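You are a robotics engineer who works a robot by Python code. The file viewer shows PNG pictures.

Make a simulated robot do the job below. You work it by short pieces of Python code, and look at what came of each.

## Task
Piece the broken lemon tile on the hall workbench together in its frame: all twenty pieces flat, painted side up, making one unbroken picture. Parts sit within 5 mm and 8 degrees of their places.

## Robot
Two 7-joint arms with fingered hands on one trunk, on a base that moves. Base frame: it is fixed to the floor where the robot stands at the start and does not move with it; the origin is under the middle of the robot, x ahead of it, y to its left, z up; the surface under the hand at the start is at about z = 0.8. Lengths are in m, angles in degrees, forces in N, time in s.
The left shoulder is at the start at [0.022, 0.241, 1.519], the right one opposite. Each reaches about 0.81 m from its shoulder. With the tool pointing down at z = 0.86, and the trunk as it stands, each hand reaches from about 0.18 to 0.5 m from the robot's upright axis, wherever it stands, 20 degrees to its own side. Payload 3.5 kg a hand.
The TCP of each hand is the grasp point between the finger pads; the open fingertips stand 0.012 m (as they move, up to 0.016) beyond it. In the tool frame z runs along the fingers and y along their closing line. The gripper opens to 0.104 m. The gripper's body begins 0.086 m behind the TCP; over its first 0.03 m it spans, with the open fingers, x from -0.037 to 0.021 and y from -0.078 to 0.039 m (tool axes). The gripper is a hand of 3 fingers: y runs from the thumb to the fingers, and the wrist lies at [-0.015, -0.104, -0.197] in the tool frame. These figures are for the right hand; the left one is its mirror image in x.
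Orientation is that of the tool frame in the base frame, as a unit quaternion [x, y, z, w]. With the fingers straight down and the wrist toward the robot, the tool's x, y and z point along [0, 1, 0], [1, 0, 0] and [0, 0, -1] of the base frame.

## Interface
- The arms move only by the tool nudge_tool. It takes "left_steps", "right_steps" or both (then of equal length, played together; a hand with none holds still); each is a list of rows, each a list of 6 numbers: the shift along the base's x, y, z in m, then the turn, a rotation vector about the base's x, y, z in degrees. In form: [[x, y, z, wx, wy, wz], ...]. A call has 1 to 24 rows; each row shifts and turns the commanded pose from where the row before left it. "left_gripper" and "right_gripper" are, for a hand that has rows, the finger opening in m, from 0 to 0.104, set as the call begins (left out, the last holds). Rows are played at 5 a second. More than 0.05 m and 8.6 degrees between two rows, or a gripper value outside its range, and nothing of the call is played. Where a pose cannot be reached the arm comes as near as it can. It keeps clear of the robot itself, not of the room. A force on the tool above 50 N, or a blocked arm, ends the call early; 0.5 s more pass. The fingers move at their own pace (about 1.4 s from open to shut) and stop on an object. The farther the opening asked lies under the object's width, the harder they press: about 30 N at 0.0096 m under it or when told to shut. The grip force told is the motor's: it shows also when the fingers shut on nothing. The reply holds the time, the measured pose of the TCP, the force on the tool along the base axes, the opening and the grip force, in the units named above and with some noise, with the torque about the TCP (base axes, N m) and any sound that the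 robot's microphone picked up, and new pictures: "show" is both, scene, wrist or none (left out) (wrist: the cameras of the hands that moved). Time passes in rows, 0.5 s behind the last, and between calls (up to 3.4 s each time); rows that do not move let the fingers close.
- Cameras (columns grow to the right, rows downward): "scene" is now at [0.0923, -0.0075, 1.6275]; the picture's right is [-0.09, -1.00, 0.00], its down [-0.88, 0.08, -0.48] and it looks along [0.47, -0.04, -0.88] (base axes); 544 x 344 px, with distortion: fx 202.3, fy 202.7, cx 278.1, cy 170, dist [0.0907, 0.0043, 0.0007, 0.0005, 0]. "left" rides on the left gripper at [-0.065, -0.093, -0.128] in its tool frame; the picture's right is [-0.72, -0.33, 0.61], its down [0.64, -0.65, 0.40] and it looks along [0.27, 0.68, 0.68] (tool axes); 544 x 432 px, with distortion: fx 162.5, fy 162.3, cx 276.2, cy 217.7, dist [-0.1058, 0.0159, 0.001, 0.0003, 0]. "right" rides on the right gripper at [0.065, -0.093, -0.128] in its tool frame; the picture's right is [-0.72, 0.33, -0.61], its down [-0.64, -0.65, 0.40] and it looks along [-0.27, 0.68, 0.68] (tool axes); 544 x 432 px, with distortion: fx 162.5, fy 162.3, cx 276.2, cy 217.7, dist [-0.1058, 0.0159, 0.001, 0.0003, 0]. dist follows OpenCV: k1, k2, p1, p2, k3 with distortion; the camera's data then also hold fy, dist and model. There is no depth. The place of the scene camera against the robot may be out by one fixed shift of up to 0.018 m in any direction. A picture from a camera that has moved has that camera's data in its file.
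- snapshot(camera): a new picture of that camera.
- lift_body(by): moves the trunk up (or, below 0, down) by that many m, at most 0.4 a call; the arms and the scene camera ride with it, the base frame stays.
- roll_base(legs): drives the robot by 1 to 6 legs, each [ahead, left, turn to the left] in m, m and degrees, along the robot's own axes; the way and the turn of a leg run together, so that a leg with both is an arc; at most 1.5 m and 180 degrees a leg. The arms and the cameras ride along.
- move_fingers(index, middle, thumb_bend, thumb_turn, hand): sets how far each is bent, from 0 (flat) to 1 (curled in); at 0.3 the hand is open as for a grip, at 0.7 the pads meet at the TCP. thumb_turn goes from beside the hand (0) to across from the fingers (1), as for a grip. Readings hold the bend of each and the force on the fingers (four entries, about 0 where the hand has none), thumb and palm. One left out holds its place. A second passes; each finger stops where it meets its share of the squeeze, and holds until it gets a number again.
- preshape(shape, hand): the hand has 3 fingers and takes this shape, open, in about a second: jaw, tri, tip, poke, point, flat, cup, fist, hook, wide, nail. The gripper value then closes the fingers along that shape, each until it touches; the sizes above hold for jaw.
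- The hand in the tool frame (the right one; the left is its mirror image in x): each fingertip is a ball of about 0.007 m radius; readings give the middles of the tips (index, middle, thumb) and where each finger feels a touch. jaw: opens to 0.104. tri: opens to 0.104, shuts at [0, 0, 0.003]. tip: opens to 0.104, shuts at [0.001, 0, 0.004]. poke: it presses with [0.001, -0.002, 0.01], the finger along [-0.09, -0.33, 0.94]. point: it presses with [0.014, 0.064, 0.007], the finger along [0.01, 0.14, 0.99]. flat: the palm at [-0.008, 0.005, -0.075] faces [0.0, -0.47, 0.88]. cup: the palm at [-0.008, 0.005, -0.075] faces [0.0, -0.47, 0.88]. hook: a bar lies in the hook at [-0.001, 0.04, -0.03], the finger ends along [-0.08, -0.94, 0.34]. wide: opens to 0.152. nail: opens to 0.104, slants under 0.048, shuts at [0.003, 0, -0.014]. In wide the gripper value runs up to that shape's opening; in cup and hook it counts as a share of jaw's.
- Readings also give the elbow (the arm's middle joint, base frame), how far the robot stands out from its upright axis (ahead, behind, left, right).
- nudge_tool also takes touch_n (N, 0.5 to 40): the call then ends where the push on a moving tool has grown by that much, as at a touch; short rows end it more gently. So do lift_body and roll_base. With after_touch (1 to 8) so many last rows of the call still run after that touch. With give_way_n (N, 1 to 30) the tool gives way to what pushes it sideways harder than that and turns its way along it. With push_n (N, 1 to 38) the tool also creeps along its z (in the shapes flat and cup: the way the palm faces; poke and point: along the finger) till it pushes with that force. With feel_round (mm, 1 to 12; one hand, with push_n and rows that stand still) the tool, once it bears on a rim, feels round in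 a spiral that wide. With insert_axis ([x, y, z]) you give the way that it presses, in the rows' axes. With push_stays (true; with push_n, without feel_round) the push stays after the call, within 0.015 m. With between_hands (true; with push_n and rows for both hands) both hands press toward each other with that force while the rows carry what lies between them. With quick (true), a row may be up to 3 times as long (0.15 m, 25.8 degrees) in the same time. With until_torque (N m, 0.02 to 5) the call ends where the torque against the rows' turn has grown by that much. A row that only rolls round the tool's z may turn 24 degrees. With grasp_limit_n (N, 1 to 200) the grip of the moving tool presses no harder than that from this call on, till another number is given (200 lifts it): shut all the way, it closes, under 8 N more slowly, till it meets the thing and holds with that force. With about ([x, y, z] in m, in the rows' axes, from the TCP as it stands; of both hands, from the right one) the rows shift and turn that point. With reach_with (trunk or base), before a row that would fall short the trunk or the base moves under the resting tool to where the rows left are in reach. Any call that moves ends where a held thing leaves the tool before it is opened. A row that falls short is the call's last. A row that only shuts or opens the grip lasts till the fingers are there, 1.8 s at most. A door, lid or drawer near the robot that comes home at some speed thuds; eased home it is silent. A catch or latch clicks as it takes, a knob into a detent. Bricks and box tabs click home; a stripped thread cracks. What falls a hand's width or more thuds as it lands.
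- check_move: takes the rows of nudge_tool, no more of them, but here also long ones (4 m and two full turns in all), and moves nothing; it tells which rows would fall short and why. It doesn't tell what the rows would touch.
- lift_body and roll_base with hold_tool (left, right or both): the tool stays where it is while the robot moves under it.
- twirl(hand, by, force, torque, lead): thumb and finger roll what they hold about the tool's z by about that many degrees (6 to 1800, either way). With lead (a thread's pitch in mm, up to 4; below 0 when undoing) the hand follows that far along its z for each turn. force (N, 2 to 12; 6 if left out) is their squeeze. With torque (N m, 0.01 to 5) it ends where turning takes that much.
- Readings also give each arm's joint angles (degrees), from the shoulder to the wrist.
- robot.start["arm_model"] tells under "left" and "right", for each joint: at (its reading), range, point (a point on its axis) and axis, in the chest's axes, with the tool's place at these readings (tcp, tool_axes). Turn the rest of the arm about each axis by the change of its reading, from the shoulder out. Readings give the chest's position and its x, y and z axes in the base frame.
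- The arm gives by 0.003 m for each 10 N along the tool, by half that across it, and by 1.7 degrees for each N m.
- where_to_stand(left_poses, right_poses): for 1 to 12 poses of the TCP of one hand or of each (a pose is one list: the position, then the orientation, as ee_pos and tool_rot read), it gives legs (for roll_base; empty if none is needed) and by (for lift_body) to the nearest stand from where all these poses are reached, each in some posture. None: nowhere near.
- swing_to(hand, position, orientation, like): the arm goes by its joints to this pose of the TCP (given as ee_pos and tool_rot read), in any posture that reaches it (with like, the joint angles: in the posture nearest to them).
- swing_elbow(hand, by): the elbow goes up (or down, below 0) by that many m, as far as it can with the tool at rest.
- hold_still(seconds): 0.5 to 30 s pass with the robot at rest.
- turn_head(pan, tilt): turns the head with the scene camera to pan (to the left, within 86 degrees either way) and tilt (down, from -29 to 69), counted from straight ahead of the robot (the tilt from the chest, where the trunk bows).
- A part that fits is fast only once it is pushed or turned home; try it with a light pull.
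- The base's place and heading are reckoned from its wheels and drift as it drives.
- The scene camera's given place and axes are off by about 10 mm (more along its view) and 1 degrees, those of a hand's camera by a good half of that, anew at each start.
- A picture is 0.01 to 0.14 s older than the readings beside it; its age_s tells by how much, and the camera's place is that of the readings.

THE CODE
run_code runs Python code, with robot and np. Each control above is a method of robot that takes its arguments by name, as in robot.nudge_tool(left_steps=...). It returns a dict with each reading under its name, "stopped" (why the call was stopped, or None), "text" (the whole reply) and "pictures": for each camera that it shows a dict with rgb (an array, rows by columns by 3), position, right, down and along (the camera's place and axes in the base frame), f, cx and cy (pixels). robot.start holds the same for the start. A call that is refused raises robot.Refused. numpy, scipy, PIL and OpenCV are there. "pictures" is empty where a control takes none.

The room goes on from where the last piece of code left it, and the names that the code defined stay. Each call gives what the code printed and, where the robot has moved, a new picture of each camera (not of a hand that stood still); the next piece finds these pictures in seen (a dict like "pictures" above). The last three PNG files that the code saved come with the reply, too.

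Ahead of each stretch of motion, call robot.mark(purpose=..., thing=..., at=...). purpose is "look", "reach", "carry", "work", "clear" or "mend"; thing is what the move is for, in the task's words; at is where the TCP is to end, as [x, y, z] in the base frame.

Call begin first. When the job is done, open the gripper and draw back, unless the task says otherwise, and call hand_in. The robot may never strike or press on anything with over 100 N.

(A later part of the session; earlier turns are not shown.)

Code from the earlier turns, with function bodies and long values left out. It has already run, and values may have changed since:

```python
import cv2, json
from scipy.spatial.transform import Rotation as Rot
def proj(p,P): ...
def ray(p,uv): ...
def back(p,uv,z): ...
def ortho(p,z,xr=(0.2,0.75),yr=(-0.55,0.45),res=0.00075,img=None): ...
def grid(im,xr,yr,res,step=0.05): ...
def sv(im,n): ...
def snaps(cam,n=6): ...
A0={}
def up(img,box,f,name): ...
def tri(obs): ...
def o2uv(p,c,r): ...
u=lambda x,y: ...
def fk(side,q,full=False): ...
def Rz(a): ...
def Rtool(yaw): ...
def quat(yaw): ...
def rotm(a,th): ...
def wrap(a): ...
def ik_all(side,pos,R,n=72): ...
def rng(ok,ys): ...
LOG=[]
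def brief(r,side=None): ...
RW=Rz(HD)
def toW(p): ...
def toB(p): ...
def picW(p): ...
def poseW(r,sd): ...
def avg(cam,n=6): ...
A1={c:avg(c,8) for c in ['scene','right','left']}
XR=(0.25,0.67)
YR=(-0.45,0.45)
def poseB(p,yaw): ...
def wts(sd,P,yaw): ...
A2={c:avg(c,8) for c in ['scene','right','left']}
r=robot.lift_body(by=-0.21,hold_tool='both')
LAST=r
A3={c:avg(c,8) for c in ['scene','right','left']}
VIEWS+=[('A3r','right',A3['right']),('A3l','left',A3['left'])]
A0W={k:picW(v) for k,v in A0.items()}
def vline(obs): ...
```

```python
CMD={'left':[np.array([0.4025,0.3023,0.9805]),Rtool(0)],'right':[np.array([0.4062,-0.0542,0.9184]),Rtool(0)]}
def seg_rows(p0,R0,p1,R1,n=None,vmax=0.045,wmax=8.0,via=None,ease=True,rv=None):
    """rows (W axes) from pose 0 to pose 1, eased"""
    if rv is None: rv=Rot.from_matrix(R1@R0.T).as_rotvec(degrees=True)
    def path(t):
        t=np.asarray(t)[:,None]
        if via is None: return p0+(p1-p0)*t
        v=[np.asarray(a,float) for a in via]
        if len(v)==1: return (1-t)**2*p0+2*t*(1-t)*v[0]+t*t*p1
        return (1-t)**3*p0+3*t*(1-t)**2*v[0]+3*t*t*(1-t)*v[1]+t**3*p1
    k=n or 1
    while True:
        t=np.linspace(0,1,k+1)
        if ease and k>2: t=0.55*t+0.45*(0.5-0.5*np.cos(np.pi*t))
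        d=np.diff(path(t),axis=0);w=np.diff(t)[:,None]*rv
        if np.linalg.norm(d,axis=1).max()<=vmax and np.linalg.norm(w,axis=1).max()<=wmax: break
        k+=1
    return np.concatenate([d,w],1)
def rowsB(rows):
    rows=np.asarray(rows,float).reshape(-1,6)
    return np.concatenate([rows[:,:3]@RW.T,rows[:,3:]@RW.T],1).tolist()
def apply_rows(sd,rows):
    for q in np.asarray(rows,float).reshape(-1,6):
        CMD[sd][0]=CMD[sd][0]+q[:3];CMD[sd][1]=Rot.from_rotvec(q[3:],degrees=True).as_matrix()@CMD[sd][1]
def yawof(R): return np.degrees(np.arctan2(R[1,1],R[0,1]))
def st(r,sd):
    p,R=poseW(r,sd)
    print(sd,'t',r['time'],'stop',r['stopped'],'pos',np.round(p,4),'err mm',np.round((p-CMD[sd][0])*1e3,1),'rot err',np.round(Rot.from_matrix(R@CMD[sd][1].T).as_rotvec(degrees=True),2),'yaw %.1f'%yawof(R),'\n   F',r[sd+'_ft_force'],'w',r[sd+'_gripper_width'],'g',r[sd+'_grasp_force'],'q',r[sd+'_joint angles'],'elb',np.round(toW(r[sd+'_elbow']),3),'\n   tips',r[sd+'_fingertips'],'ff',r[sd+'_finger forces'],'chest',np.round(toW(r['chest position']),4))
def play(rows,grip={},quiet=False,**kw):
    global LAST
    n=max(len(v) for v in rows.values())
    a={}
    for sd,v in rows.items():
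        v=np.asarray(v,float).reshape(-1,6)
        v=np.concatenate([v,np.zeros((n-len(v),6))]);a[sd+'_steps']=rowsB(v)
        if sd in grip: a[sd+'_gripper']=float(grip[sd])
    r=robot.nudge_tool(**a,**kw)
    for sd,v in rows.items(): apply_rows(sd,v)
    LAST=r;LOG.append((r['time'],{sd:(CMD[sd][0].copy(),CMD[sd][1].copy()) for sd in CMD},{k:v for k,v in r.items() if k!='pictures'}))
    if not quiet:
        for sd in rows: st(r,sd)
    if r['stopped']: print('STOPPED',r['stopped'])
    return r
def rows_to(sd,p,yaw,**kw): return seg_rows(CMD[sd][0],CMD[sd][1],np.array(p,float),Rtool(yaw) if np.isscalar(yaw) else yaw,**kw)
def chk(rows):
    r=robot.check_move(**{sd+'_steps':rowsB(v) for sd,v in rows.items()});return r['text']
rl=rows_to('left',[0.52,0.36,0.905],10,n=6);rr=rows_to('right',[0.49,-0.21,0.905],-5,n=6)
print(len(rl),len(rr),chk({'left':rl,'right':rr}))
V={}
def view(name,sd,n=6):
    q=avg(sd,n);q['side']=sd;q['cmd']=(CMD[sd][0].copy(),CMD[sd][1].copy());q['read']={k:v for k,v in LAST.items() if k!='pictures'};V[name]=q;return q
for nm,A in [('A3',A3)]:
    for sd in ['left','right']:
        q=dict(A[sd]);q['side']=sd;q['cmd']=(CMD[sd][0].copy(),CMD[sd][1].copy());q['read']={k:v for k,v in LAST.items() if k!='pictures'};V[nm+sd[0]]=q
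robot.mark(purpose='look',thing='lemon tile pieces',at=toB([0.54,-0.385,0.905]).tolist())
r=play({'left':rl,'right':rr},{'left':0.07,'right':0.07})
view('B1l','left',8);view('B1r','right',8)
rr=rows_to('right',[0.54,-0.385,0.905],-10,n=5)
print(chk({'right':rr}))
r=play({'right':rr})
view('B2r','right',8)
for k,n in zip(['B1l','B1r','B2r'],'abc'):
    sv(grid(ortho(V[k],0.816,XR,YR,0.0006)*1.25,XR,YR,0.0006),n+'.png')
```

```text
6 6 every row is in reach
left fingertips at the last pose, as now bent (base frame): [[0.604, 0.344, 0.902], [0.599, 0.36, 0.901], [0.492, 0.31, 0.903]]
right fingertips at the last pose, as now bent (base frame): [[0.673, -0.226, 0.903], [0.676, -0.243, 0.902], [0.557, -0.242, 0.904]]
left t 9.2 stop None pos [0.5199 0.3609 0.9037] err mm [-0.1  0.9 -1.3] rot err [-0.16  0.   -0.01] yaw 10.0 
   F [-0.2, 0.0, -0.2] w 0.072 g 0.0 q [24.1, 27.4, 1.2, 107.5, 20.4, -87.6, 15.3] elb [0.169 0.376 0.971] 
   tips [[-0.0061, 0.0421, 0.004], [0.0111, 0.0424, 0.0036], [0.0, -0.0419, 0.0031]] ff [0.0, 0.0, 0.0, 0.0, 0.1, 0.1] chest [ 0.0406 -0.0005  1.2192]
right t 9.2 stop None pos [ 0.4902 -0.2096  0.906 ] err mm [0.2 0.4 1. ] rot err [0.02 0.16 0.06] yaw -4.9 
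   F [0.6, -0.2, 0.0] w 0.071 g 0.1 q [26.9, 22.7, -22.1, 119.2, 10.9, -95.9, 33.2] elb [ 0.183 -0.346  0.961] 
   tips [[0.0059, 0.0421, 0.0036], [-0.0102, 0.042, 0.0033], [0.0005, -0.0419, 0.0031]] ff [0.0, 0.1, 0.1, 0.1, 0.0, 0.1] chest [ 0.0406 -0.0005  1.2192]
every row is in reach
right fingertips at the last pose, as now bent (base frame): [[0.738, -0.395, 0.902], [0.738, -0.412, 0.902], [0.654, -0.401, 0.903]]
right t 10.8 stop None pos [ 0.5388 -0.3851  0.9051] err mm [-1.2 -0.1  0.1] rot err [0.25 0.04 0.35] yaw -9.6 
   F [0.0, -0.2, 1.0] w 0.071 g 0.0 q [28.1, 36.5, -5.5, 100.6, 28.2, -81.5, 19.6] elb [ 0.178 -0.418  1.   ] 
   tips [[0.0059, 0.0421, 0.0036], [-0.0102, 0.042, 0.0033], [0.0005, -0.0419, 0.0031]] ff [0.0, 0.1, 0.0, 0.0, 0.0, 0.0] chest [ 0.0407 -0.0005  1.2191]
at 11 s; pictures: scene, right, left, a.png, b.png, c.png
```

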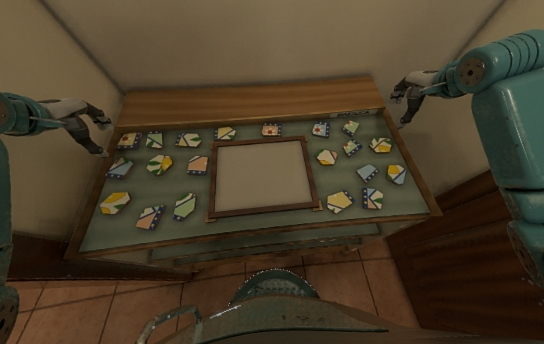

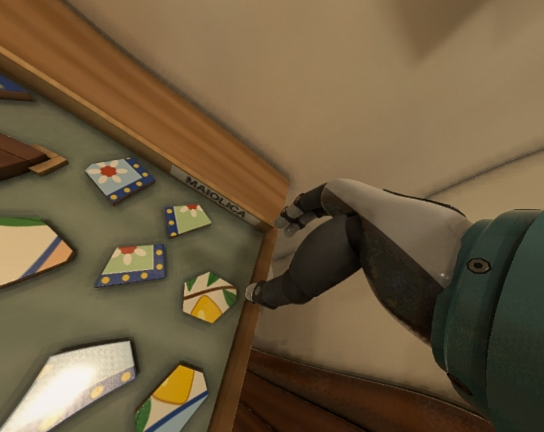

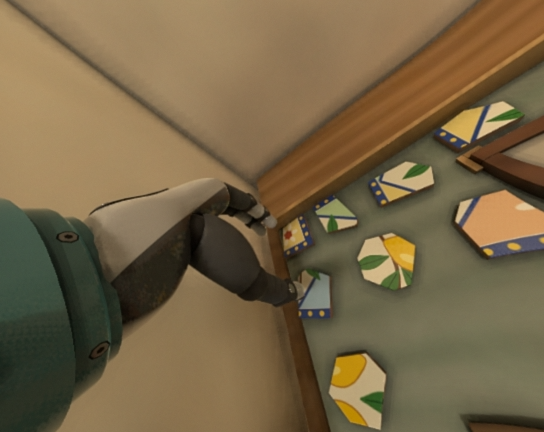

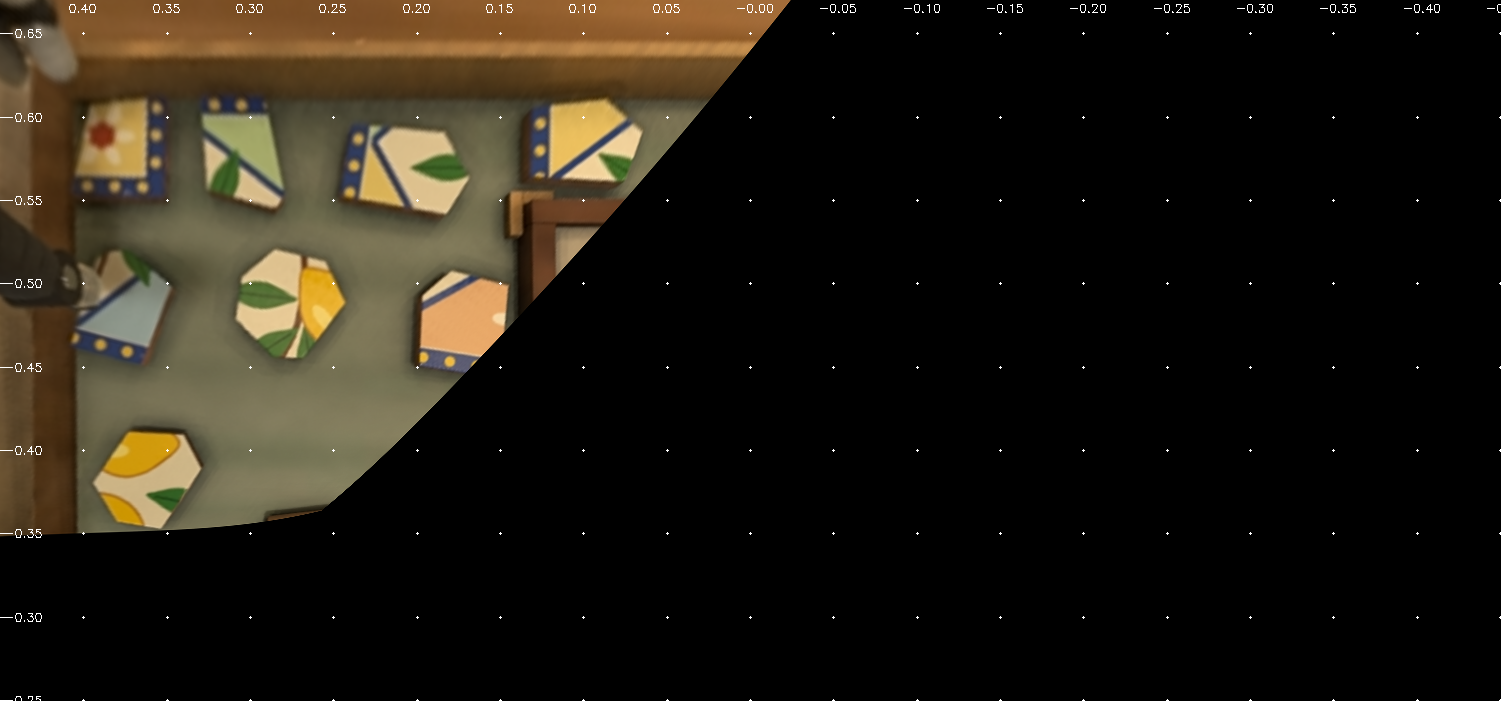

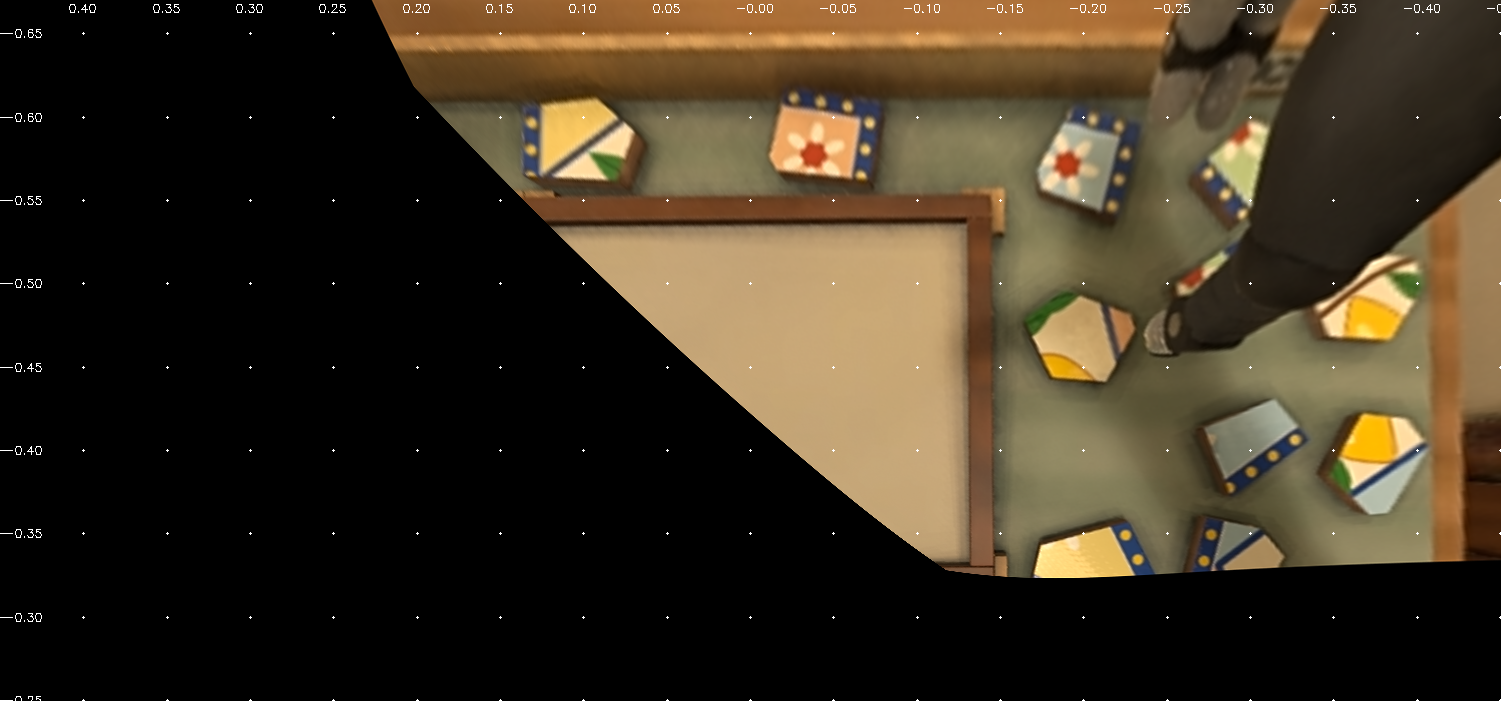

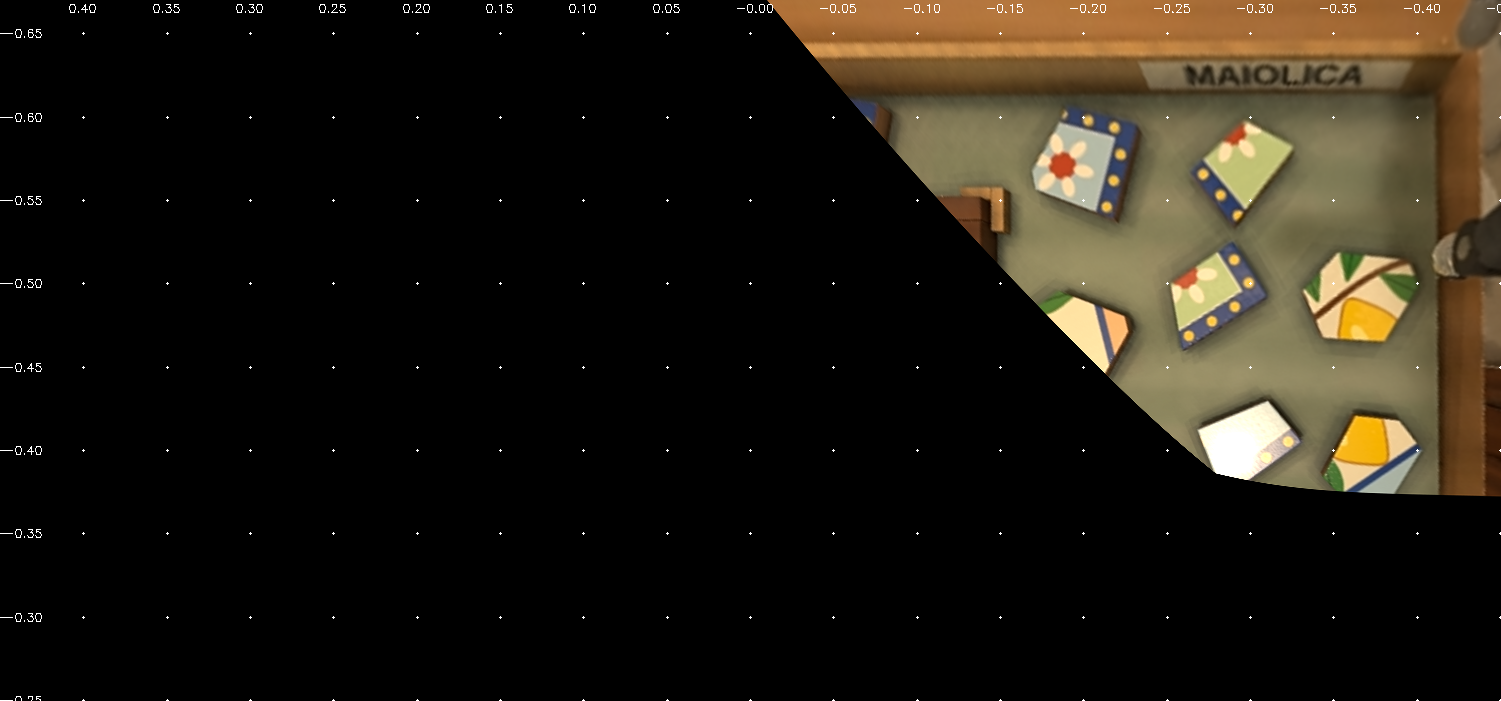

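```python
V['B2s']=avg('scene',8);V['B2s']['side']='scene'
for nm,A,dz in [('A2',A2,0),('A1',A1,0.09)]:
    for sd in ['left','right']:
        q=dict(A[sd]);q['side']=sd;q['cmd']=(V['A3'+sd[0]]['cmd'][0]+[0,0,dz],Rtool(0));V[nm+sd[0]]=q
for sd in ['left','right']:
    q=dict(A0W[sd]);q['side']=sd;q['cmd']=None;V['A0'+sd[0]]=q
C0={1:(0.582,0.378),2:(0.58,0.305),3:(0.57,0.207),4:(0.587,0.10),5:(0.588,-0.045),6:(0.487,0.377),7:(0.488,0.277),8:(0.476,0.172),9:(0.383,0.362),10:(0.338,0.273),11:(0.357,0.193),12:(0.572,-0.20),13:(0.568,-0.295),14:(0.492,-0.28),15:(0.492,-0.365),16:(0.468,-0.198),17:(0.402,-0.30),18:(0.392,-0.372),19:(0.33,-0.29),20:(0.328,-0.205)}
BEST={1:'B1l',2:'B1l',3:'B1l',4:'B1l',5:'B1r',6:'B1l',7:'B1l',8:'A3l',9:'B1l',10:'A3l',11:'A3l',12:'B2r',13:'B2r',14:'B2r',15:'B2r',16:'B1r',17:'B1r',18:'B1r',19:'A3r',20:'A3r'}
def patch(p,c,z,half=0.045,res=0.0002,ang=0,interp=cv2.INTER_CUBIC):
    n=int(round(2*half/res));t=half-np.arange(n)*res
    Y,X=np.meshgrid(t,t)
    ca,sa=np.cos(np.radians(ang)),np.sin(np.radians(ang))
    uv=proj(p,np.stack([c[0]+ca*X-sa*Y,c[1]+sa*X+ca*Y,np.full_like(X,z)],-1)).astype(np.float32)
    return cv2.remap(p['rgb'].astype(np.float32),uv[...,0],uv[...,1],interp)
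def tick(im,label):
    im=np.clip(im,0,255).astype(np.uint8).copy()
    for a in range(0,im.shape[0],50):
        for b in range(0,im.shape[1],50): cv2.circle(im,(b,a),1,(255,0,255),-1)
    cv2.putText(im,label,(4,16),0,0.55,(255,255,255),1);return im
def montage(ims,nc):
    ims=list(ims)
    while len(ims)%nc: ims.append(np.zeros_like(ims[0]))
    return np.concatenate([np.concatenate(ims[i:i+nc],1) for i in range(0,len(ims),nc)],0)
ims=[tick(patch(V[BEST[i]],C0[i],0.816,0.05,0.00025)*1.2,'%d %s'%(i,BEST[i])) for i in range(1,21)]
sv(montage(ims[:8],4),'a.png');sv(montage(ims[8:16],4),'b.png');sv(montage(ims[16:],4),'c.png')
```

```text
at 11 s; pictures: a.png, b.png, c.png
```

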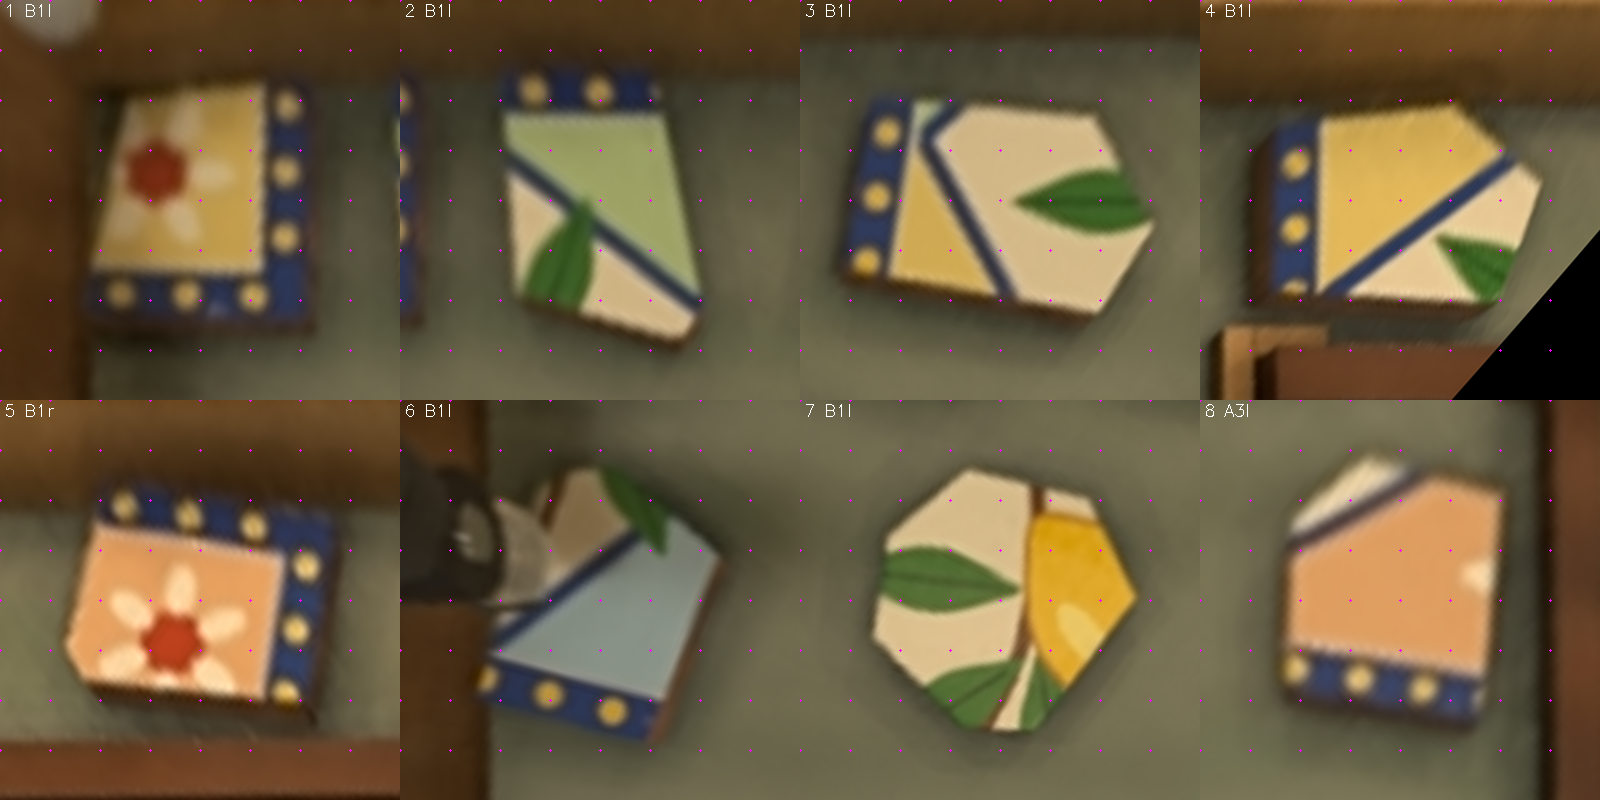

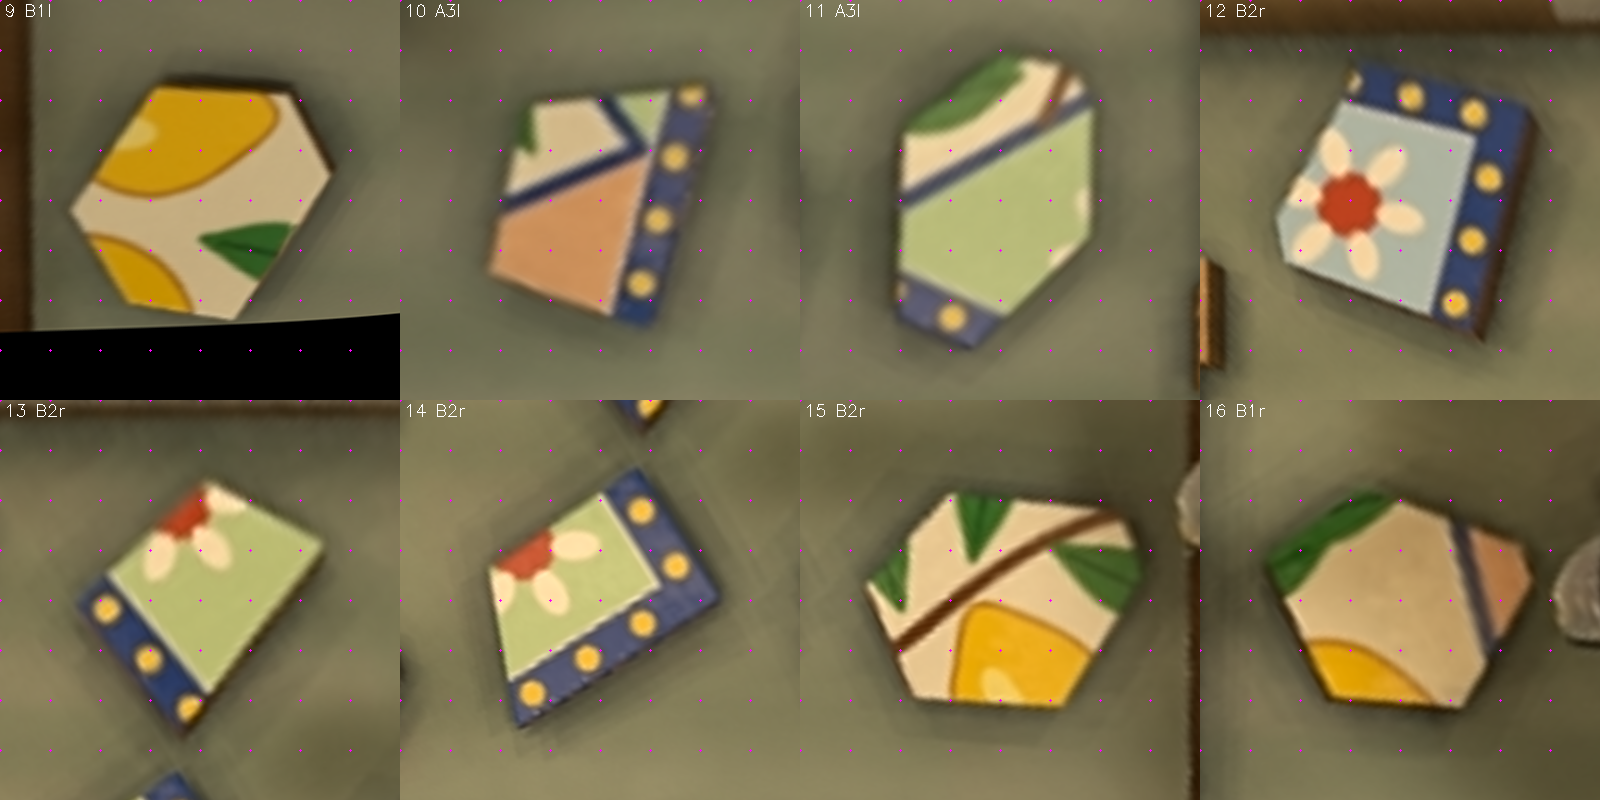

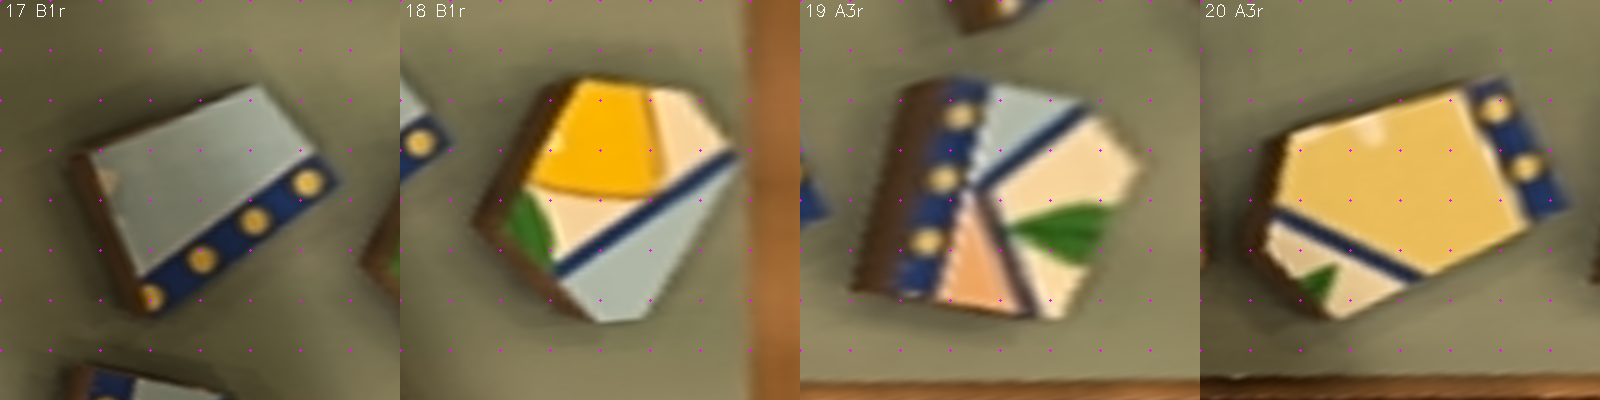

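```python
PX={1:[(127,97),(310,77),(308,318),(82,312)],2:[(100,70),(255,72),(302,300),(280,339),(117,293)],3:[(77,97),(296,117),(355,221),(299,312),(45,274)],4:[(78,120),(256,102),(341,184),(298,302),(74,292)],5:[(108,80),(332,115),(305,303),(85,280),(66,244)],6:[(160,72),(205,68),(320,156),(250,342),(75,297)],7:[(170,69),(290,98),(336,196),(232,330),(178,328),(73,236),(87,138)],8:[(170,55),(302,92),(280,321),(82,290),(92,124)],9:[(157,87),(290,94),(331,175),(235,319),(130,302),(70,211)],10:[(134,105),(313,83),(250,327),(89,271)],11:[(213,56),(268,66),(294,98),(290,238),(173,349),(97,315),(106,122)],12:[(158,59),(328,107),(277,333),(85,261),(77,215)],13:[(209,81),(324,144),(186,327),(78,203)],14:[(237,67),(321,198),(119,328),(90,168)],15:[(150,93),(322,107),(343,173),(263,307),(115,297),(67,186)],16:[(168,87),(325,145),(332,178),(263,308),(133,297),(67,163)],17:[(89,153),(258,85),(340,182),(150,318)],18:[(186,79),(290,92),(339,151),(243,318),(197,323),(103,220)],19:[(148,76),(289,101),(342,166),(259,319),(94,295)],20:[(92,133),(303,78),(372,208),(139,320),(65,243)]}
# vertices as pixels of the best view
VUV={i:proj(V[BEST[i]],np.array([[C0[i][0]+0.05-r*0.00025,C0[i][1]+0.05-c*0.00025,0.816] for c,r in PX[i]])) for i in PX}
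# nominal mounts
def orth(M): U,_,Vt=np.linalg.svd(M);return U@Vt
MN={'right':(np.array([0.065,-0.093,-0.128]),orth(np.array([[-0.719,0.3255,-0.614],[-0.6407,-0.6526,0.4044],[-0.2693,0.6842,0.6777]]).T)),
    'left':(np.array([-0.065,-0.093,-0.128]),orth(np.array([[-0.719,-0.3255,0.614],[0.6407,-0.6526,0.4044],[0.2693,0.6842,0.6777]]).T))}
def camR(p): return np.stack([p['right'],p['down'],p['along']],1)
def setcam(p,pos,R):
    q=dict(p);q['position']=np.array(pos);q['right']=R[:,0];q['down']=R[:,1];q['along']=R[:,2];return q
def tool_from_cam(p):
    t,Rm=MN[p['side']];R=orth(camR(p))@Rm.T;return p['position']-R@t,R
for k,p in V.items():
    if p['side']!='scene' and p['cmd'] is not None:
        t,R=tool_from_cam(p);print(k,np.round((t-p['cmd'][0])*1e3,1),np.round(Rot.from_matrix(R@p['cmd'][1].T).as_rotvec(degrees=True),2))
from scipy.optimize import least_squares
from scipy import ndimage as ndi
def polymask(poly,c,half,res,er=0.0):
    n=int(round(2*half/res));t=half-np.arange(n)*res
    Y,X=np.meshgrid(t+c[1],t+c[0])
    return sdist(poly,np.stack([X,Y],-1))<-er
def normals(poly):
    e=np.roll(poly,-1,0)-poly;L=np.linalg.norm(e,axis=1);n=np.stack([e[:,1],-e[:,0]],1)/L[:,None]
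    if ((poly-poly.mean(0))*n).sum()<0: n=-n
    return n,L
def sdist(poly,P):
    n,L=normals(poly);return (P@n.T-(poly*n).sum(1)).max(-1)
def inside(p,uv,m=3):
    h,w=p['rgb'].shape[:2];return (uv[...,0]>m)&(uv[...,0]<w-1-m)&(uv[...,1]>m)&(uv[...,1]<h-1-m)
def match(ref,poly,p,z,search=0.012,res=0.0004):
    c=poly.mean(0);half=0.046
    T=patch(ref,c,z,half,res);M=polymask(poly,c,half,res,0.0006).astype(np.float32)
    I=patch(p,c,z,half+search,res)
    T=cv2.GaussianBlur(T,(0,0),1.2);I=cv2.GaussianBlur(I,(0,0),1.2)
    sc=cv2.matchTemplate(I,T,cv2.TM_CCOEFF_NORMED,mask=np.repeat(M[...,None],3,2));sc=np.nan_to_num(sc,nan=-1,posinf=-1,neginf=-1)
    r,cc=np.unravel_index(sc.argmax(),sc.shape)
    if r in (0,sc.shape[0]-1) or cc in (0,sc.shape[1]-1): return None,0
    f=lambda a,b,c_:0.5*(a-c_)/(a-2*b+c_)
    dr=f(sc[r-1,cc],sc[r,cc],sc[r+1,cc]);dc=f(sc[r,cc-1],sc[r,cc],sc[r,cc+1])
    return np.array([search-(r+dr)*res,search-(cc+dc)*res]),sc[r,cc]
VC={k:dict(p) for k,p in V.items()};ZT=0.816
def collect(search=0.012,thr=0.86,names=None):
    obs=[]
    for k in (names or VC):
        p=VC[k];row=[]
        for i in PX:
            poly=back(VC[BEST[i]],VUV[i],ZT)[:,:2];c=poly.mean(0)
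            P3=np.c_[poly,np.full(len(poly),ZT)]
            if not inside(p,proj(p,P3)).all(): continue
            d,sc=match(VC[BEST[i]],poly,p,ZT,search*(3 if p['side']=='scene' and search>0.01 else 1))
            if d is not None and sc>thr: obs.append((k,i,proj(p,np.r_[c+d,ZT]),sc));row.append('%d:%.2f(%.1f,%.1f)'%(i,sc,d[0]*1e3,d[1]*1e3))
        print(k,' '.join(row))
    return obs
obs=collect()
```

```text
A3l [-1.5  1.1  0.5] [-0.08 -0.03  0.07]
A3r [ 0.3 -0.5 -1. ] [-0.07  0.02  0.16]
B1l [-1.2  1.2 -1.7] [-0.06  0.02  0.11]
B1r [ 1.6 -0.8 -0.7] [-0.   -0.    0.06]
B2r [ 1.6 -1.4 -0.9] [0.32 0.07 0.26]
A2l [ 0.8 -1.3 -1.1] [-0.13  0.02  0.05]
A2r [ 0.7 -0.8 -0.8] [-0.09  0.09  0.19]
A1l [-1.1  1.5 -0.5] [-0.09  0.06  0.03]
A1r [-0.9  0.2 -1.1] [-0.01  0.07 -0.01]
A3l 1:0.91(3.3,1.8) 2:0.97(3.3,1.6) 3:0.97(3.3,1.5) 4:0.96(3.2,1.2) 5:0.96(1.9,-4.0) 7:0.97(3.3,1.7) 8:1.00(-0.0,0.0) 10:1.00(-0.0,-0.0) 11:1.00(0.0,0.0)
A3r 1:0.91(-3.2,-3.3) 2:0.98(-2.7,-1.7) 3:0.97(-1.6,0.4) 4:0.95(-1.0,1.6) 5:0.97(-1.0,-2.6) 7:0.98(-0.3,0.0) 8:0.98(-2.8,-0.3) 15:0.92(2.2,-6.9) 18:0.98(1.5,-3.7) 19:1.00(0.0,0.0) 20:1.00(-0.0,-0.0)
B1l 1:1.00(-0.0,-0.0) 2:1.00(0.0,0.0) 3:1.00(0.0,0.0) 4:1.00(0.0,0.0) 6:1.00(-0.0,0.0) 7:1.00(-0.0,0.0)
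B1r 4:0.98(0.6,5.2) 5:1.00(0.0,-0.0) 12:0.94(0.7,-2.8) 16:1.00(0.0,0.0) 17:1.00(-0.0,-0.0) 18:1.00(-0.0,0.0)
B2r 12:1.00(0.0,-0.0) 13:1.00(-0.0,0.0) 14:1.00(-0.0,-0.0) 15:1.00(0.0,-0.0)
B2s 1:0.96(-21.6,21.1) 2:0.96(-21.2,21.8) 3:0.95(-20.2,22.8) 4:0.92(-19.7,23.0) 5:0.95(-19.6,18.6) 6:0.90(-19.9,20.8) 7:0.96(-19.4,22.3) 8:0.97(-21.6,20.9) 9:0.96(-17.9,21.4) 10:0.96(-20.7,20.5) 11:0.96(-20.3,20.6) 12:0.93(-18.6,16.7) 13:0.91(-18.0,17.6) 14:0.91(-16.6,16.4) 15:0.94(-15.9,17.5) 16:0.93(-17.1,18.5) 18:0.97(-15.1,20.6) 19:0.98(-16.4,22.5) 20:0.95(-16.8,21.6)
A2l 1:0.92(3.4,-1.6) 2:0.97(3.2,-1.5) 3:0.96(3.4,-1.1) 4:0.95(3.4,-0.6) 5:0.97(2.0,-5.3) 7:0.97(3.9,-1.0) 8:1.00(0.7,-2.4) 10:0.99(1.4,-2.7) 11:0.99(1.3,-2.3)
A2r 1:0.91(-3.2,-3.5) 2:0.98(-2.8,-1.8) 3:0.97(-1.5,0.2) 4:0.95(-0.9,1.5) 5:0.97(-1.0,-2.6) 7:0.97(-0.3,-0.2) 8:0.98(-2.8,-0.5) 15:0.93(2.2,-6.8) 18:0.98(1.6,-3.6) 19:0.99(0.1,0.1) 20:0.99(0.0,0.1)
A1l 1:0.93(2.6,0.9) 2:0.96(2.4,1.2) 3:0.96(2.5,1.9) 4:0.94(2.4,2.0) 5:0.96(1.2,-2.6) 7:0.96(3.0,1.6) 8:0.99(-0.3,0.4) 9:0.94(4.2,0.9) 10:0.98(0.5,0.1) 11:0.99(0.4,0.4) 12:0.92(0.8,-4.0)
A1r 1:0.92(-2.3,-2.8) 2:0.98(-2.4,-1.3) 3:0.97(-1.9,0.3) 4:0.95(-1.9,1.5) 5:0.96(-2.8,-2.6) 7:0.97(-0.4,0.2) 8:0.98(-3.4,-0.3) 11:0.98(-1.7,-0.0) 15:0.93(-1.2,-4.0) 18:0.97(-1.1,0.0) 19:0.99(-2.0,3.0) 20:0.94(-1.6,2.1)
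A0l 1:0.90(3.9,-0.5) 2:0.95(3.9,-0.8) 3:0.94(4.3,-0.4) 4:0.92(4.1,-0.1) 5:0.93(3.2,-5.2) 7:0.95(4.2,-0.4) 8:0.98(1.0,-1.8) 9:0.97(5.2,-1.1) 10:0.97(1.3,-1.9) 11:0.98(1.3,-1.6) 12:0.90(2.8,-6.5) 13:0.86(2.0,-4.7) 14:0.88(3.1,-5.2) 16:0.92(2.9,-3.3)
A0r 1:0.92(-2.0,-1.7) 2:0.98(-1.7,-0.4) 3:0.96(-1.0,1.2) 4:0.92(-0.8,2.3) 5:0.94(-1.5,-1.7) 7:0.97(0.4,0.8) 8:0.98(-2.4,0.2) 10:0.98(-0.6,-0.4) 11:0.98(-0.8,0.2) 18:0.94(1.6,0.4) 19:0.96(0.4,3.4)
at 11 s; pictures: none, as the robot has not moved
```

```python
def rv2m(v): return Rot.from_rotvec(v).as_matrix()
HE={'left':np.zeros(7),'right':np.zeros(7)}  # mount shift (tool), rotvec (tool), focal scale
def tool_prior(p):
    t,R=tool_from_cam(p)
    if p.get('cmd') is None: return t,R
    w=Rot.from_matrix(R@p['cmd'][1].T).as_rotvec()
    return 0.4*t+0.6*p['cmd'][0],rv2m(0.85*w)@p['cmd'][1]
def cam_from_tool(p,t,R,he=None):
    he=HE[p['side']] if he is None else he
    m,Rm=MN[p['side']]
    q=setcam(p,t+R@(m+he[:3]),R@rv2m(he[3:6])@Rm);q['f']=162.5*(1+he[6]);q['fy']=162.3*(1+he[6]);q['tool']=(t,R);return q
def ba(obs,fsig=0.003):
    names=sorted({o[0] for o in obs});ids=sorted({o[1] for o in obs})
    pri={k:tool_prior(V[k]) for k in names if V[k]['side']!='scene'}
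    X0=np.array([back(VC[BEST[i]],VUV[i],ZT)[:,:2].mean(0) for i in ids])
    by={k:[(ids.index(o[1]),o[2]) for o in obs if o[0]==k] for k in names}
    def unpack(x):
        he={'left':x[0:7],'right':x[7:14]};z=x[14];b=x[15:18];dv=x[18:18+6*len(names)].reshape(-1,6);X=X0+x[18+6*len(names):].reshape(-1,2)
        cams={}
        for k,d in zip(names,dv):
            p=V[k]
            if p['side']=='scene': cams[k]=setcam(p,p['position']+d[:3],rv2m(d[3:])@camR(p));continue
            t,R=pri[k]
            if k.startswith('A0'): Rb=rv2m([0,0,b[2]]);t=Rb@t+[b[0],b[1],0];R=Rb@R
            cams[k]=cam_from_tool(p,t+d[:3],rv2m(d[3:])@R,he[p['side']])
        return he,z+0.816,b,dv,X,cams
    def res(x,show=False):
        he,z,b,dv,X,cams=unpack(x);out=[]
        for k,d in zip(names,dv):
            ii=[a for a,_ in by[k]];e=proj(cams[k],np.c_[X[ii],np.full(len(ii),z)])-np.array([a for _,a in by[k]])
            if show: print(k,'rms px %.2f'%np.sqrt((e**2).mean()),np.round(d[:3]*1e3,1),np.round(np.degrees(d[3:]),2))
            out.append(e.ravel()/0.1)
            out.append(d/([0.03]*3+[0.03]*3 if V[k]['side']=='scene' else [0.0007]*3+[0.002]*3))
        for sd in he: out.append(he[sd]/([0.004]*3+[0.008]*3+[fsig]))
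        out.append(b/[0.005,0.005,0.01])
        return np.concatenate(out)
    x=np.zeros(18+6*len(names)+2*len(ids))
    sol=least_squares(res,x,loss='soft_l1',x_scale=0.001)
    res(sol.x,True);he,z,b,dv,X,cams=unpack(sol.x)
    sg=np.sqrt(np.diag(np.linalg.inv(sol.jac.T@sol.jac)))
    for j,sd in enumerate(he): print(sd,np.round(he[sd][:3]*1e3,1),np.round(np.degrees(he[sd][3:6]),2),he[sd][6],'sig',np.round(sg[7*j:7*j+3]*1e3,1))
    print('z',z,sg[14],'base',b)
    return he,z,cams
HE,ZT,cams=ba(obs);VC.update(cams)
obs=collect(0.004,0.88)
HE,ZT,cams=ba(obs);VC.update(cams)
```

```text
A0l rms px 0.06 [ 0.3  0.3 -0.6] [-0.02  0.04  0.  ]
A0r rms px 0.03 [-0.3 -0.3  0.3] [-0.01  0.03  0.03]
A1l rms px 0.02 [-0.2 -0.2 -0.2] [0.   0.03 0.03]
A1r rms px 0.06 [-0.1  0.1 -0.1] [-0.03  0.01  0.08]
A2l rms px 0.03 [-0.3  0.4  0.9] [ 0.04 -0.02  0.01]
A2r rms px 0.03 [0.2 0.1 0.3] [ 0.05 -0.03 -0.07]
A3l rms px 0.02 [ 0.1 -0.6  0.2] [ 0.01 -0.01 -0.01]
A3r rms px 0.03 [0.1 0.2 0.1] [ 0.05 -0.05 -0.07]
B1l rms px 0.06 [ 0.2  0.  -0.1] [-0.03 -0.03 -0.02]
B1r rms px 0.04 [ 0.1 -0.2 -0.3] [-0.03  0.01 -0.03]
B2r rms px 0.03 [-0.1  0.1 -0.4] [-0.01  0.02  0.07]
B2s rms px 0.04 [ 16.  -16.2  -5. ] [-0.12 -0.64 -0.37]
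left [-0.2 -0.1  0.2] [ 0.14 -0.26 -0.03] 0.0010602014547705153 sig [2.5 2.4 2.9]
right [-0.5 -0.1 -0.3] [-0.36  0.17 -0.07] -6.988184240242374e-05 sig [2.4 2.4 2.8]
z 0.8214857488374675 0.00290665650235093 base [ 0.     -0.0002 -0.0013]
A3l 1:0.91(-0.1,0.2) 2:0.97(-0.1,-0.1) 3:0.97(0.0,-0.1) 4:0.96(0.0,-0.0) 5:0.96(0.1,0.1) 7:0.97(0.1,0.0) 8:1.00(-0.0,0.0) 10:1.00(-0.0,-0.0) 11:1.00(0.0,0.0)
A3r 1:0.92(-0.1,0.0) 2:0.99(-0.1,-0.0) 3:0.98(-0.1,0.0) 4:0.95(-0.0,0.1) 5:0.97(-0.1,0.2) 7:0.98(0.1,-0.0) 8:0.99(-0.0,-0.0) 15:0.93(0.2,0.1) 18:0.98(-0.0,0.0) 19:1.00(0.0,0.0) 20:1.00(-0.0,-0.0)
B1l 1:1.00(-0.0,-0.0) 2:1.00(0.0,0.0) 3:1.00(0.0,0.0) 4:1.00(0.0,0.0) 6:1.00(-0.0,0.0) 7:1.00(-0.0,0.0)
B1r 4:0.98(0.0,0.1) 5:1.00(0.0,-0.0) 12:0.94(0.2,0.1) 16:1.00(0.0,0.0) 17:1.00(-0.0,-0.0) 18:1.00(-0.0,0.0)
B2r 12:1.00(0.0,-0.0) 13:1.00(-0.0,0.0) 14:1.00(-0.0,-0.0) 15:1.00(0.0,-0.0)
B2s 1:0.97(0.1,0.1) 2:0.97(-0.2,-0.0) 3:0.96(-0.0,0.2) 4:0.93(-0.1,-0.0) 5:0.95(-0.0,0.0) 6:0.91(-0.0,-0.4) 7:0.96(-0.0,0.2) 8:0.97(-0.1,0.1) 9:0.97(0.4,-0.2) 10:0.96(0.0,0.0) 11:0.97(0.0,0.0) 12:0.93(-0.3,-0.1) 13:0.92(-0.3,-0.0) 14:0.91(-0.0,-0.1) 15:0.95(0.1,0.1) 16:0.94(0.4,-0.2) 18:0.98(0.0,0.1) 19:0.98(-0.0,0.0) 20:0.96(-0.1,0.1)
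A2l 1:0.92(-0.1,0.2) 2:0.97(-0.1,-0.0) 3:0.97(0.0,-0.1) 4:0.96(0.0,-0.0) 5:0.97(0.0,0.1) 7:0.97(0.0,0.1) 8:1.00(-0.0,-0.0) 10:1.00(-0.0,0.0) 11:1.00(0.0,0.0)
A2r 1:0.92(-0.1,0.0) 2:0.99(-0.1,-0.0) 3:0.98(-0.1,0.0) 4:0.95(-0.0,0.1) 5:0.97(-0.1,0.2) 7:0.98(0.1,-0.0) 8:0.99(-0.0,-0.1) 15:0.93(0.1,0.1) 18:0.98(-0.1,-0.0) 19:0.99(0.0,0.0) 20:0.99(-0.0,0.0)
A1l 1:0.93(-0.0,-0.0) 2:0.96(-0.1,-0.1) 3:0.96(-0.0,0.1) 4:0.94(0.1,-0.0) 5:0.96(0.2,0.1) 7:0.97(0.1,0.0) 8:0.99(0.0,-0.1) 9:0.94(0.5,-0.2) 10:0.98(-0.0,0.0) 11:0.99(0.0,0.0) 12:0.92(-0.0,0.0)
A1r 1:0.92(0.1,-0.0) 2:0.99(-0.2,0.1) 3:0.98(-0.1,0.1) 4:0.95(-0.1,0.1) 5:0.96(-0.2,0.1) 7:0.98(0.0,0.1) 8:0.99(-0.0,0.1) 11:0.98(0.1,0.0) 15:0.93(0.1,0.0) 18:0.97(-0.1,0.1) 19:0.99(-0.0,-0.0) 20:0.94(-0.0,-0.1)
A0l 1:0.90(-0.1,0.4) 2:0.95(-0.1,-0.3) 3:0.94(0.3,-0.2) 4:0.92(0.1,-0.0) 5:0.93(0.3,-0.2) 7:0.95(0.0,-0.0) 8:0.98(-0.0,-0.1) 9:0.97(0.6,-0.2) 10:0.97(-0.1,0.1) 11:0.98(-0.1,0.0) 12:0.90(0.0,0.1) 14:0.88(0.0,0.1) 16:0.92(0.5,-0.4)
A0r 1:0.92(-0.0,-0.0) 2:0.98(0.0,-0.1) 3:0.97(0.0,0.0) 4:0.93(0.0,0.1) 5:0.94(-0.2,0.2) 7:0.97(0.1,0.1) 8:0.99(0.0,0.1) 10:0.98(0.1,-0.0) 11:0.99(0.0,-0.0) 18:0.94(0.1,0.0) 19:0.96(-0.1,0.1)
A0l rms px 0.04 [ 0.3  0.3 -0.6] [-0.01  0.04  0.  ]
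A0r rms px 0.02 [-0.3 -0.3  0.3] [-0.02  0.03  0.03]
A1l rms px 0.02 [-0.2 -0.2 -0.2] [0.   0.03 0.02]
A1r rms px 0.04 [-0.2  0.1 -0.1] [-0.02 -0.    0.08]
A2l rms px 0.02 [-0.3  0.4  0.9] [ 0.03 -0.03  0.  ]
A2r rms px 0.02 [0.2 0.1 0.3] [ 0.05 -0.02 -0.07]
A3l rms px 0.02 [ 0.1 -0.5  0.2] [-0.   -0.02 -0.02]
A3r rms px 0.02 [0.1 0.2 0.2] [ 0.05 -0.04 -0.08]
B1l rms px 0.03 [ 0.1 -0.1 -0.1] [-0.03 -0.02 -0.01]
B1r rms px 0.04 [ 0.2 -0.2 -0.3] [-0.03  0.03 -0.03]
B2r rms px 0.02 [-0.1  0.1 -0.4] [-0.01  0.01  0.08]
B2s rms px 0.04 [ 16.1 -16.   -4.9] [-0.13 -0.62 -0.38]
left [ 0.  -0.1  0.3] [ 0.16 -0.28 -0.02] 0.001202879340231276 sig [2.4 2.4 2.9]
right [-0.3 -0.5 -0.3] [-0.36  0.16 -0.07] 0.0006666112194786873 sig [2.4 2.4 2.9]
z 0.8214698259266582 0.0029120449180032853 base [-0.     -0.0001 -0.0015]
at 11 s; pictures: none, as the robot has not moved
```

```python
def samp(p,P):
    uv=proj(p,P).astype(np.float32);sh=uv.shape[:-1];uv=uv.reshape(-1,1,2) if uv.ndim==2 else uv
    img=p['rgb'].astype(np.float32)
    if 'spl' not in p or p['spl'][0] is not p['rgb']: p['spl']=(p['rgb'],[ndi.spline_filter(img[...,c],3) for c in range(3)])
    out=np.stack([ndi.map_coordinates(p['spl'][1][c],[uv[...,1],uv[...,0]],order=3,prefilter=False,mode='nearest') for c in range(3)],-1)
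    return out.reshape(sh+(3,))
def pxsize(p,P,n):
    # metres along n per pixel across the edge
    e=np.array([-n[1],n[0],0]);n3=np.array([n[0],n[1],0]);a=proj(p,P)
    te=(proj(p,P+e*1e-3)-a);tn=(proj(p,P+n3*1e-3)-a);te/=np.linalg.norm(te)
    return 1e-3/abs(tn[0]*te[1]-tn[1]*te[0])
def edge_meas(p,a,b,n,z,rng_=0.0022,step=0.002):
    L=np.linalg.norm(b-a);m=min(0.0025,L*0.3);k=max(2,int((L-2*m)/step)+1)
    ss=np.linspace(m,L-m,k);e=(b-a)/L
    ps=pxsize(p,np.r_[(a+b)/2,z],n)
    W=rng_+2*ps;dd=np.arange(-W,W,0.00005);out=[]
    for s_ in ss:
        sub=s_+np.linspace(-0.0008,0.0008,5)
        P=a+sub[:,None,None]*e+dd[None,:,None]*n
        P=np.concatenate([P,np.full(P.shape[:2]+(1,),z)],-1)
        if not inside(p,proj(p,P[2]),1).all(): continue
        pr=samp(p,P).mean(0)
        g=np.linalg.norm(ndi.gaussian_filter1d(pr,max(2,0.25*ps/0.00005),axis=0,order=1),axis=1)*ps/0.00005
        w=np.abs(dd)<rng_
        j=np.argmax(g*w*np.exp(-0.5*(dd/(rng_*0.9))**2))
        while 0<j<len(g)-1 and max(g[j-1],g[j+1])>g[j]: j+=1 if g[j+1]>g[j-1] else -1
        if abs(dd[j])<rng_: out.append((s_/L,dd[j],g[j],ps))
    return np.array(out).reshape(-1,4)
GOOD={i:[o[0] for o in obs if o[1]==i and not o[0].startswith('A2')] for i in PX}
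GOOD[9]+=['B1l'];GOOD[6]=['B1l','A3l','A1l','A0l','A0r','A1r','B2s'];GOOD[17]+=['A3r','A1r'];GOOD[8]+=['B1l']
POLY={i:back(VC[BEST[i]],VUV[i],ZT)[:,:2] for i in PX}
def lines2poly(ls):
    return np.array([np.linalg.solve(np.array([ls[j-1][0],ls[j][0]]),np.array([ls[j-1][1],ls[j][1]])) for j in range(len(ls))])
def refine(poly,views,z,rng_=0.002,verbose=False):
    n,L=normals(poly);ls=[];info=[]
    for j in range(len(poly)):
        a,b=poly[j],poly[(j+1)%len(poly)];M=[];per=[]
        for p in views:
            m=edge_meas(p,a,b,n[j],z,rng_)
            if len(m): M.append(m);per.append((np.median(m[:,1])*1e3,np.median(m[:,3])*1e3,np.median(m[:,2])))
        M=np.concatenate(M);w=np.minimum(M[:,2],45)/45/(M[:,3]*1e3)**2
        f=lambda x:np.r_[(x[0]*(1-M[:,0])+x[1]*M[:,0]-M[:,1]*1e3),(x[0]-x[1])]
        x=np.zeros(2)
        for it in range(15):
            r=f(x)[:-1];ww=w**2/(1+(r/0.3)**2)
            A=np.stack([1-M[:,0],M[:,0]],1);H=A.T@(A*ww[:,None])+np.array([[1,-1],[-1,1]])*ww.sum()*0.004*(0.03/L[j])**2
            x=np.linalg.solve(H,A.T@(ww*M[:,1]*1e3))
        a2=a+n[j]*x[0]*1e-3;b2=b+n[j]*x[1]*1e-3;e=b2-a2;nn=np.array([e[1],-e[0]]);nn/=np.linalg.norm(nn);nn*=np.sign(nn@n[j])
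        ls.append((nn,nn@a2));info.append(per)
    return lines2poly(ls),info
for it,rg_ in enumerate([0.002,0.0013]):
    for i in POLY:
        POLY[i],info=refine(POLY[i],[VC[k] for k in set(GOOD[i])],ZT,rg_)
        if it: print(i,np.round(normals(POLY[i])[1]*1e3,1))
def draw(p,c,polys,z,half=0.05,res=0.00025,lab='',gain=1.2,cols=None):
    im=tick(patch(p,c,z,half,res)*gain,lab)
    for k,poly in enumerate(polys):
        q=np.stack([(c[1]+half-poly[:,1])/res,(c[0]+half-poly[:,0])/res],1)
        cv2.polylines(im,[np.round(q*16).astype(np.int32)],True,cols[k] if cols else (0,255,255),1,cv2.LINE_AA,4)
    return im
B2=dict(BEST);B2[6]='A1r'
ims=[draw(VC[B2[i]],POLY[i].mean(0),[POLY[i]],ZT,lab=str(i)) for i in POLY]
sv(montage(ims[:8],4),'a.png');sv(montage(ims[8:16],4),'b.png');sv(montage(ims[16:]+[draw(VC[k],POLY[6].mean(0),[POLY[6]],ZT,lab=k) for k in ['A3l','A1l','A0r','B1l']],4),'c.png')
```

```text
1 [44.9 56.3 53.6 50.4]
2 [37.5 55.1 10.3 41.7 52.5]
3 [52.1 30.6 24.6 60.9 42.8]
4 [41.2 29.2 31.1 54.9 41. ]
5 [57.2 47.6 55.1  9.2 43. ]
6 [15.  32.3 45.6 43.8 59.1]
7 [30.3 26.6 40.8 16.8 32.  24.5 25.1]
8 [34.7 54.5 48.1 41.  22.4]
9 [32.3 22.5 42.4 26.  26.6 36.2]
10 [44.3 60.4 39.3 41.3]
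11 [16.   9.9 33.7 39.8 19.8 45.8 29.7]
12 [42.1 57.3 49.  10.7 44. ]
13 [32.3 55.4 40.  41.8]
14 [38.  58.1 38.5 44.5]
15 [41.1 16.7 38.5 35.6 29.9 29.6]
16 [41.3  9.3 34.8 31.8 37.5 29.1]
17 [44.6 31.4 56.4 43.5]
18 [25.8 21.3 45.  11.3 32.6 41. ]
19 [30.7 21.9 41.8 37.5 54.8]
20 [54.1 35.1 62.3 24.6 29.1]
at 11 s; pictures: a.png, b.png, c.png
```

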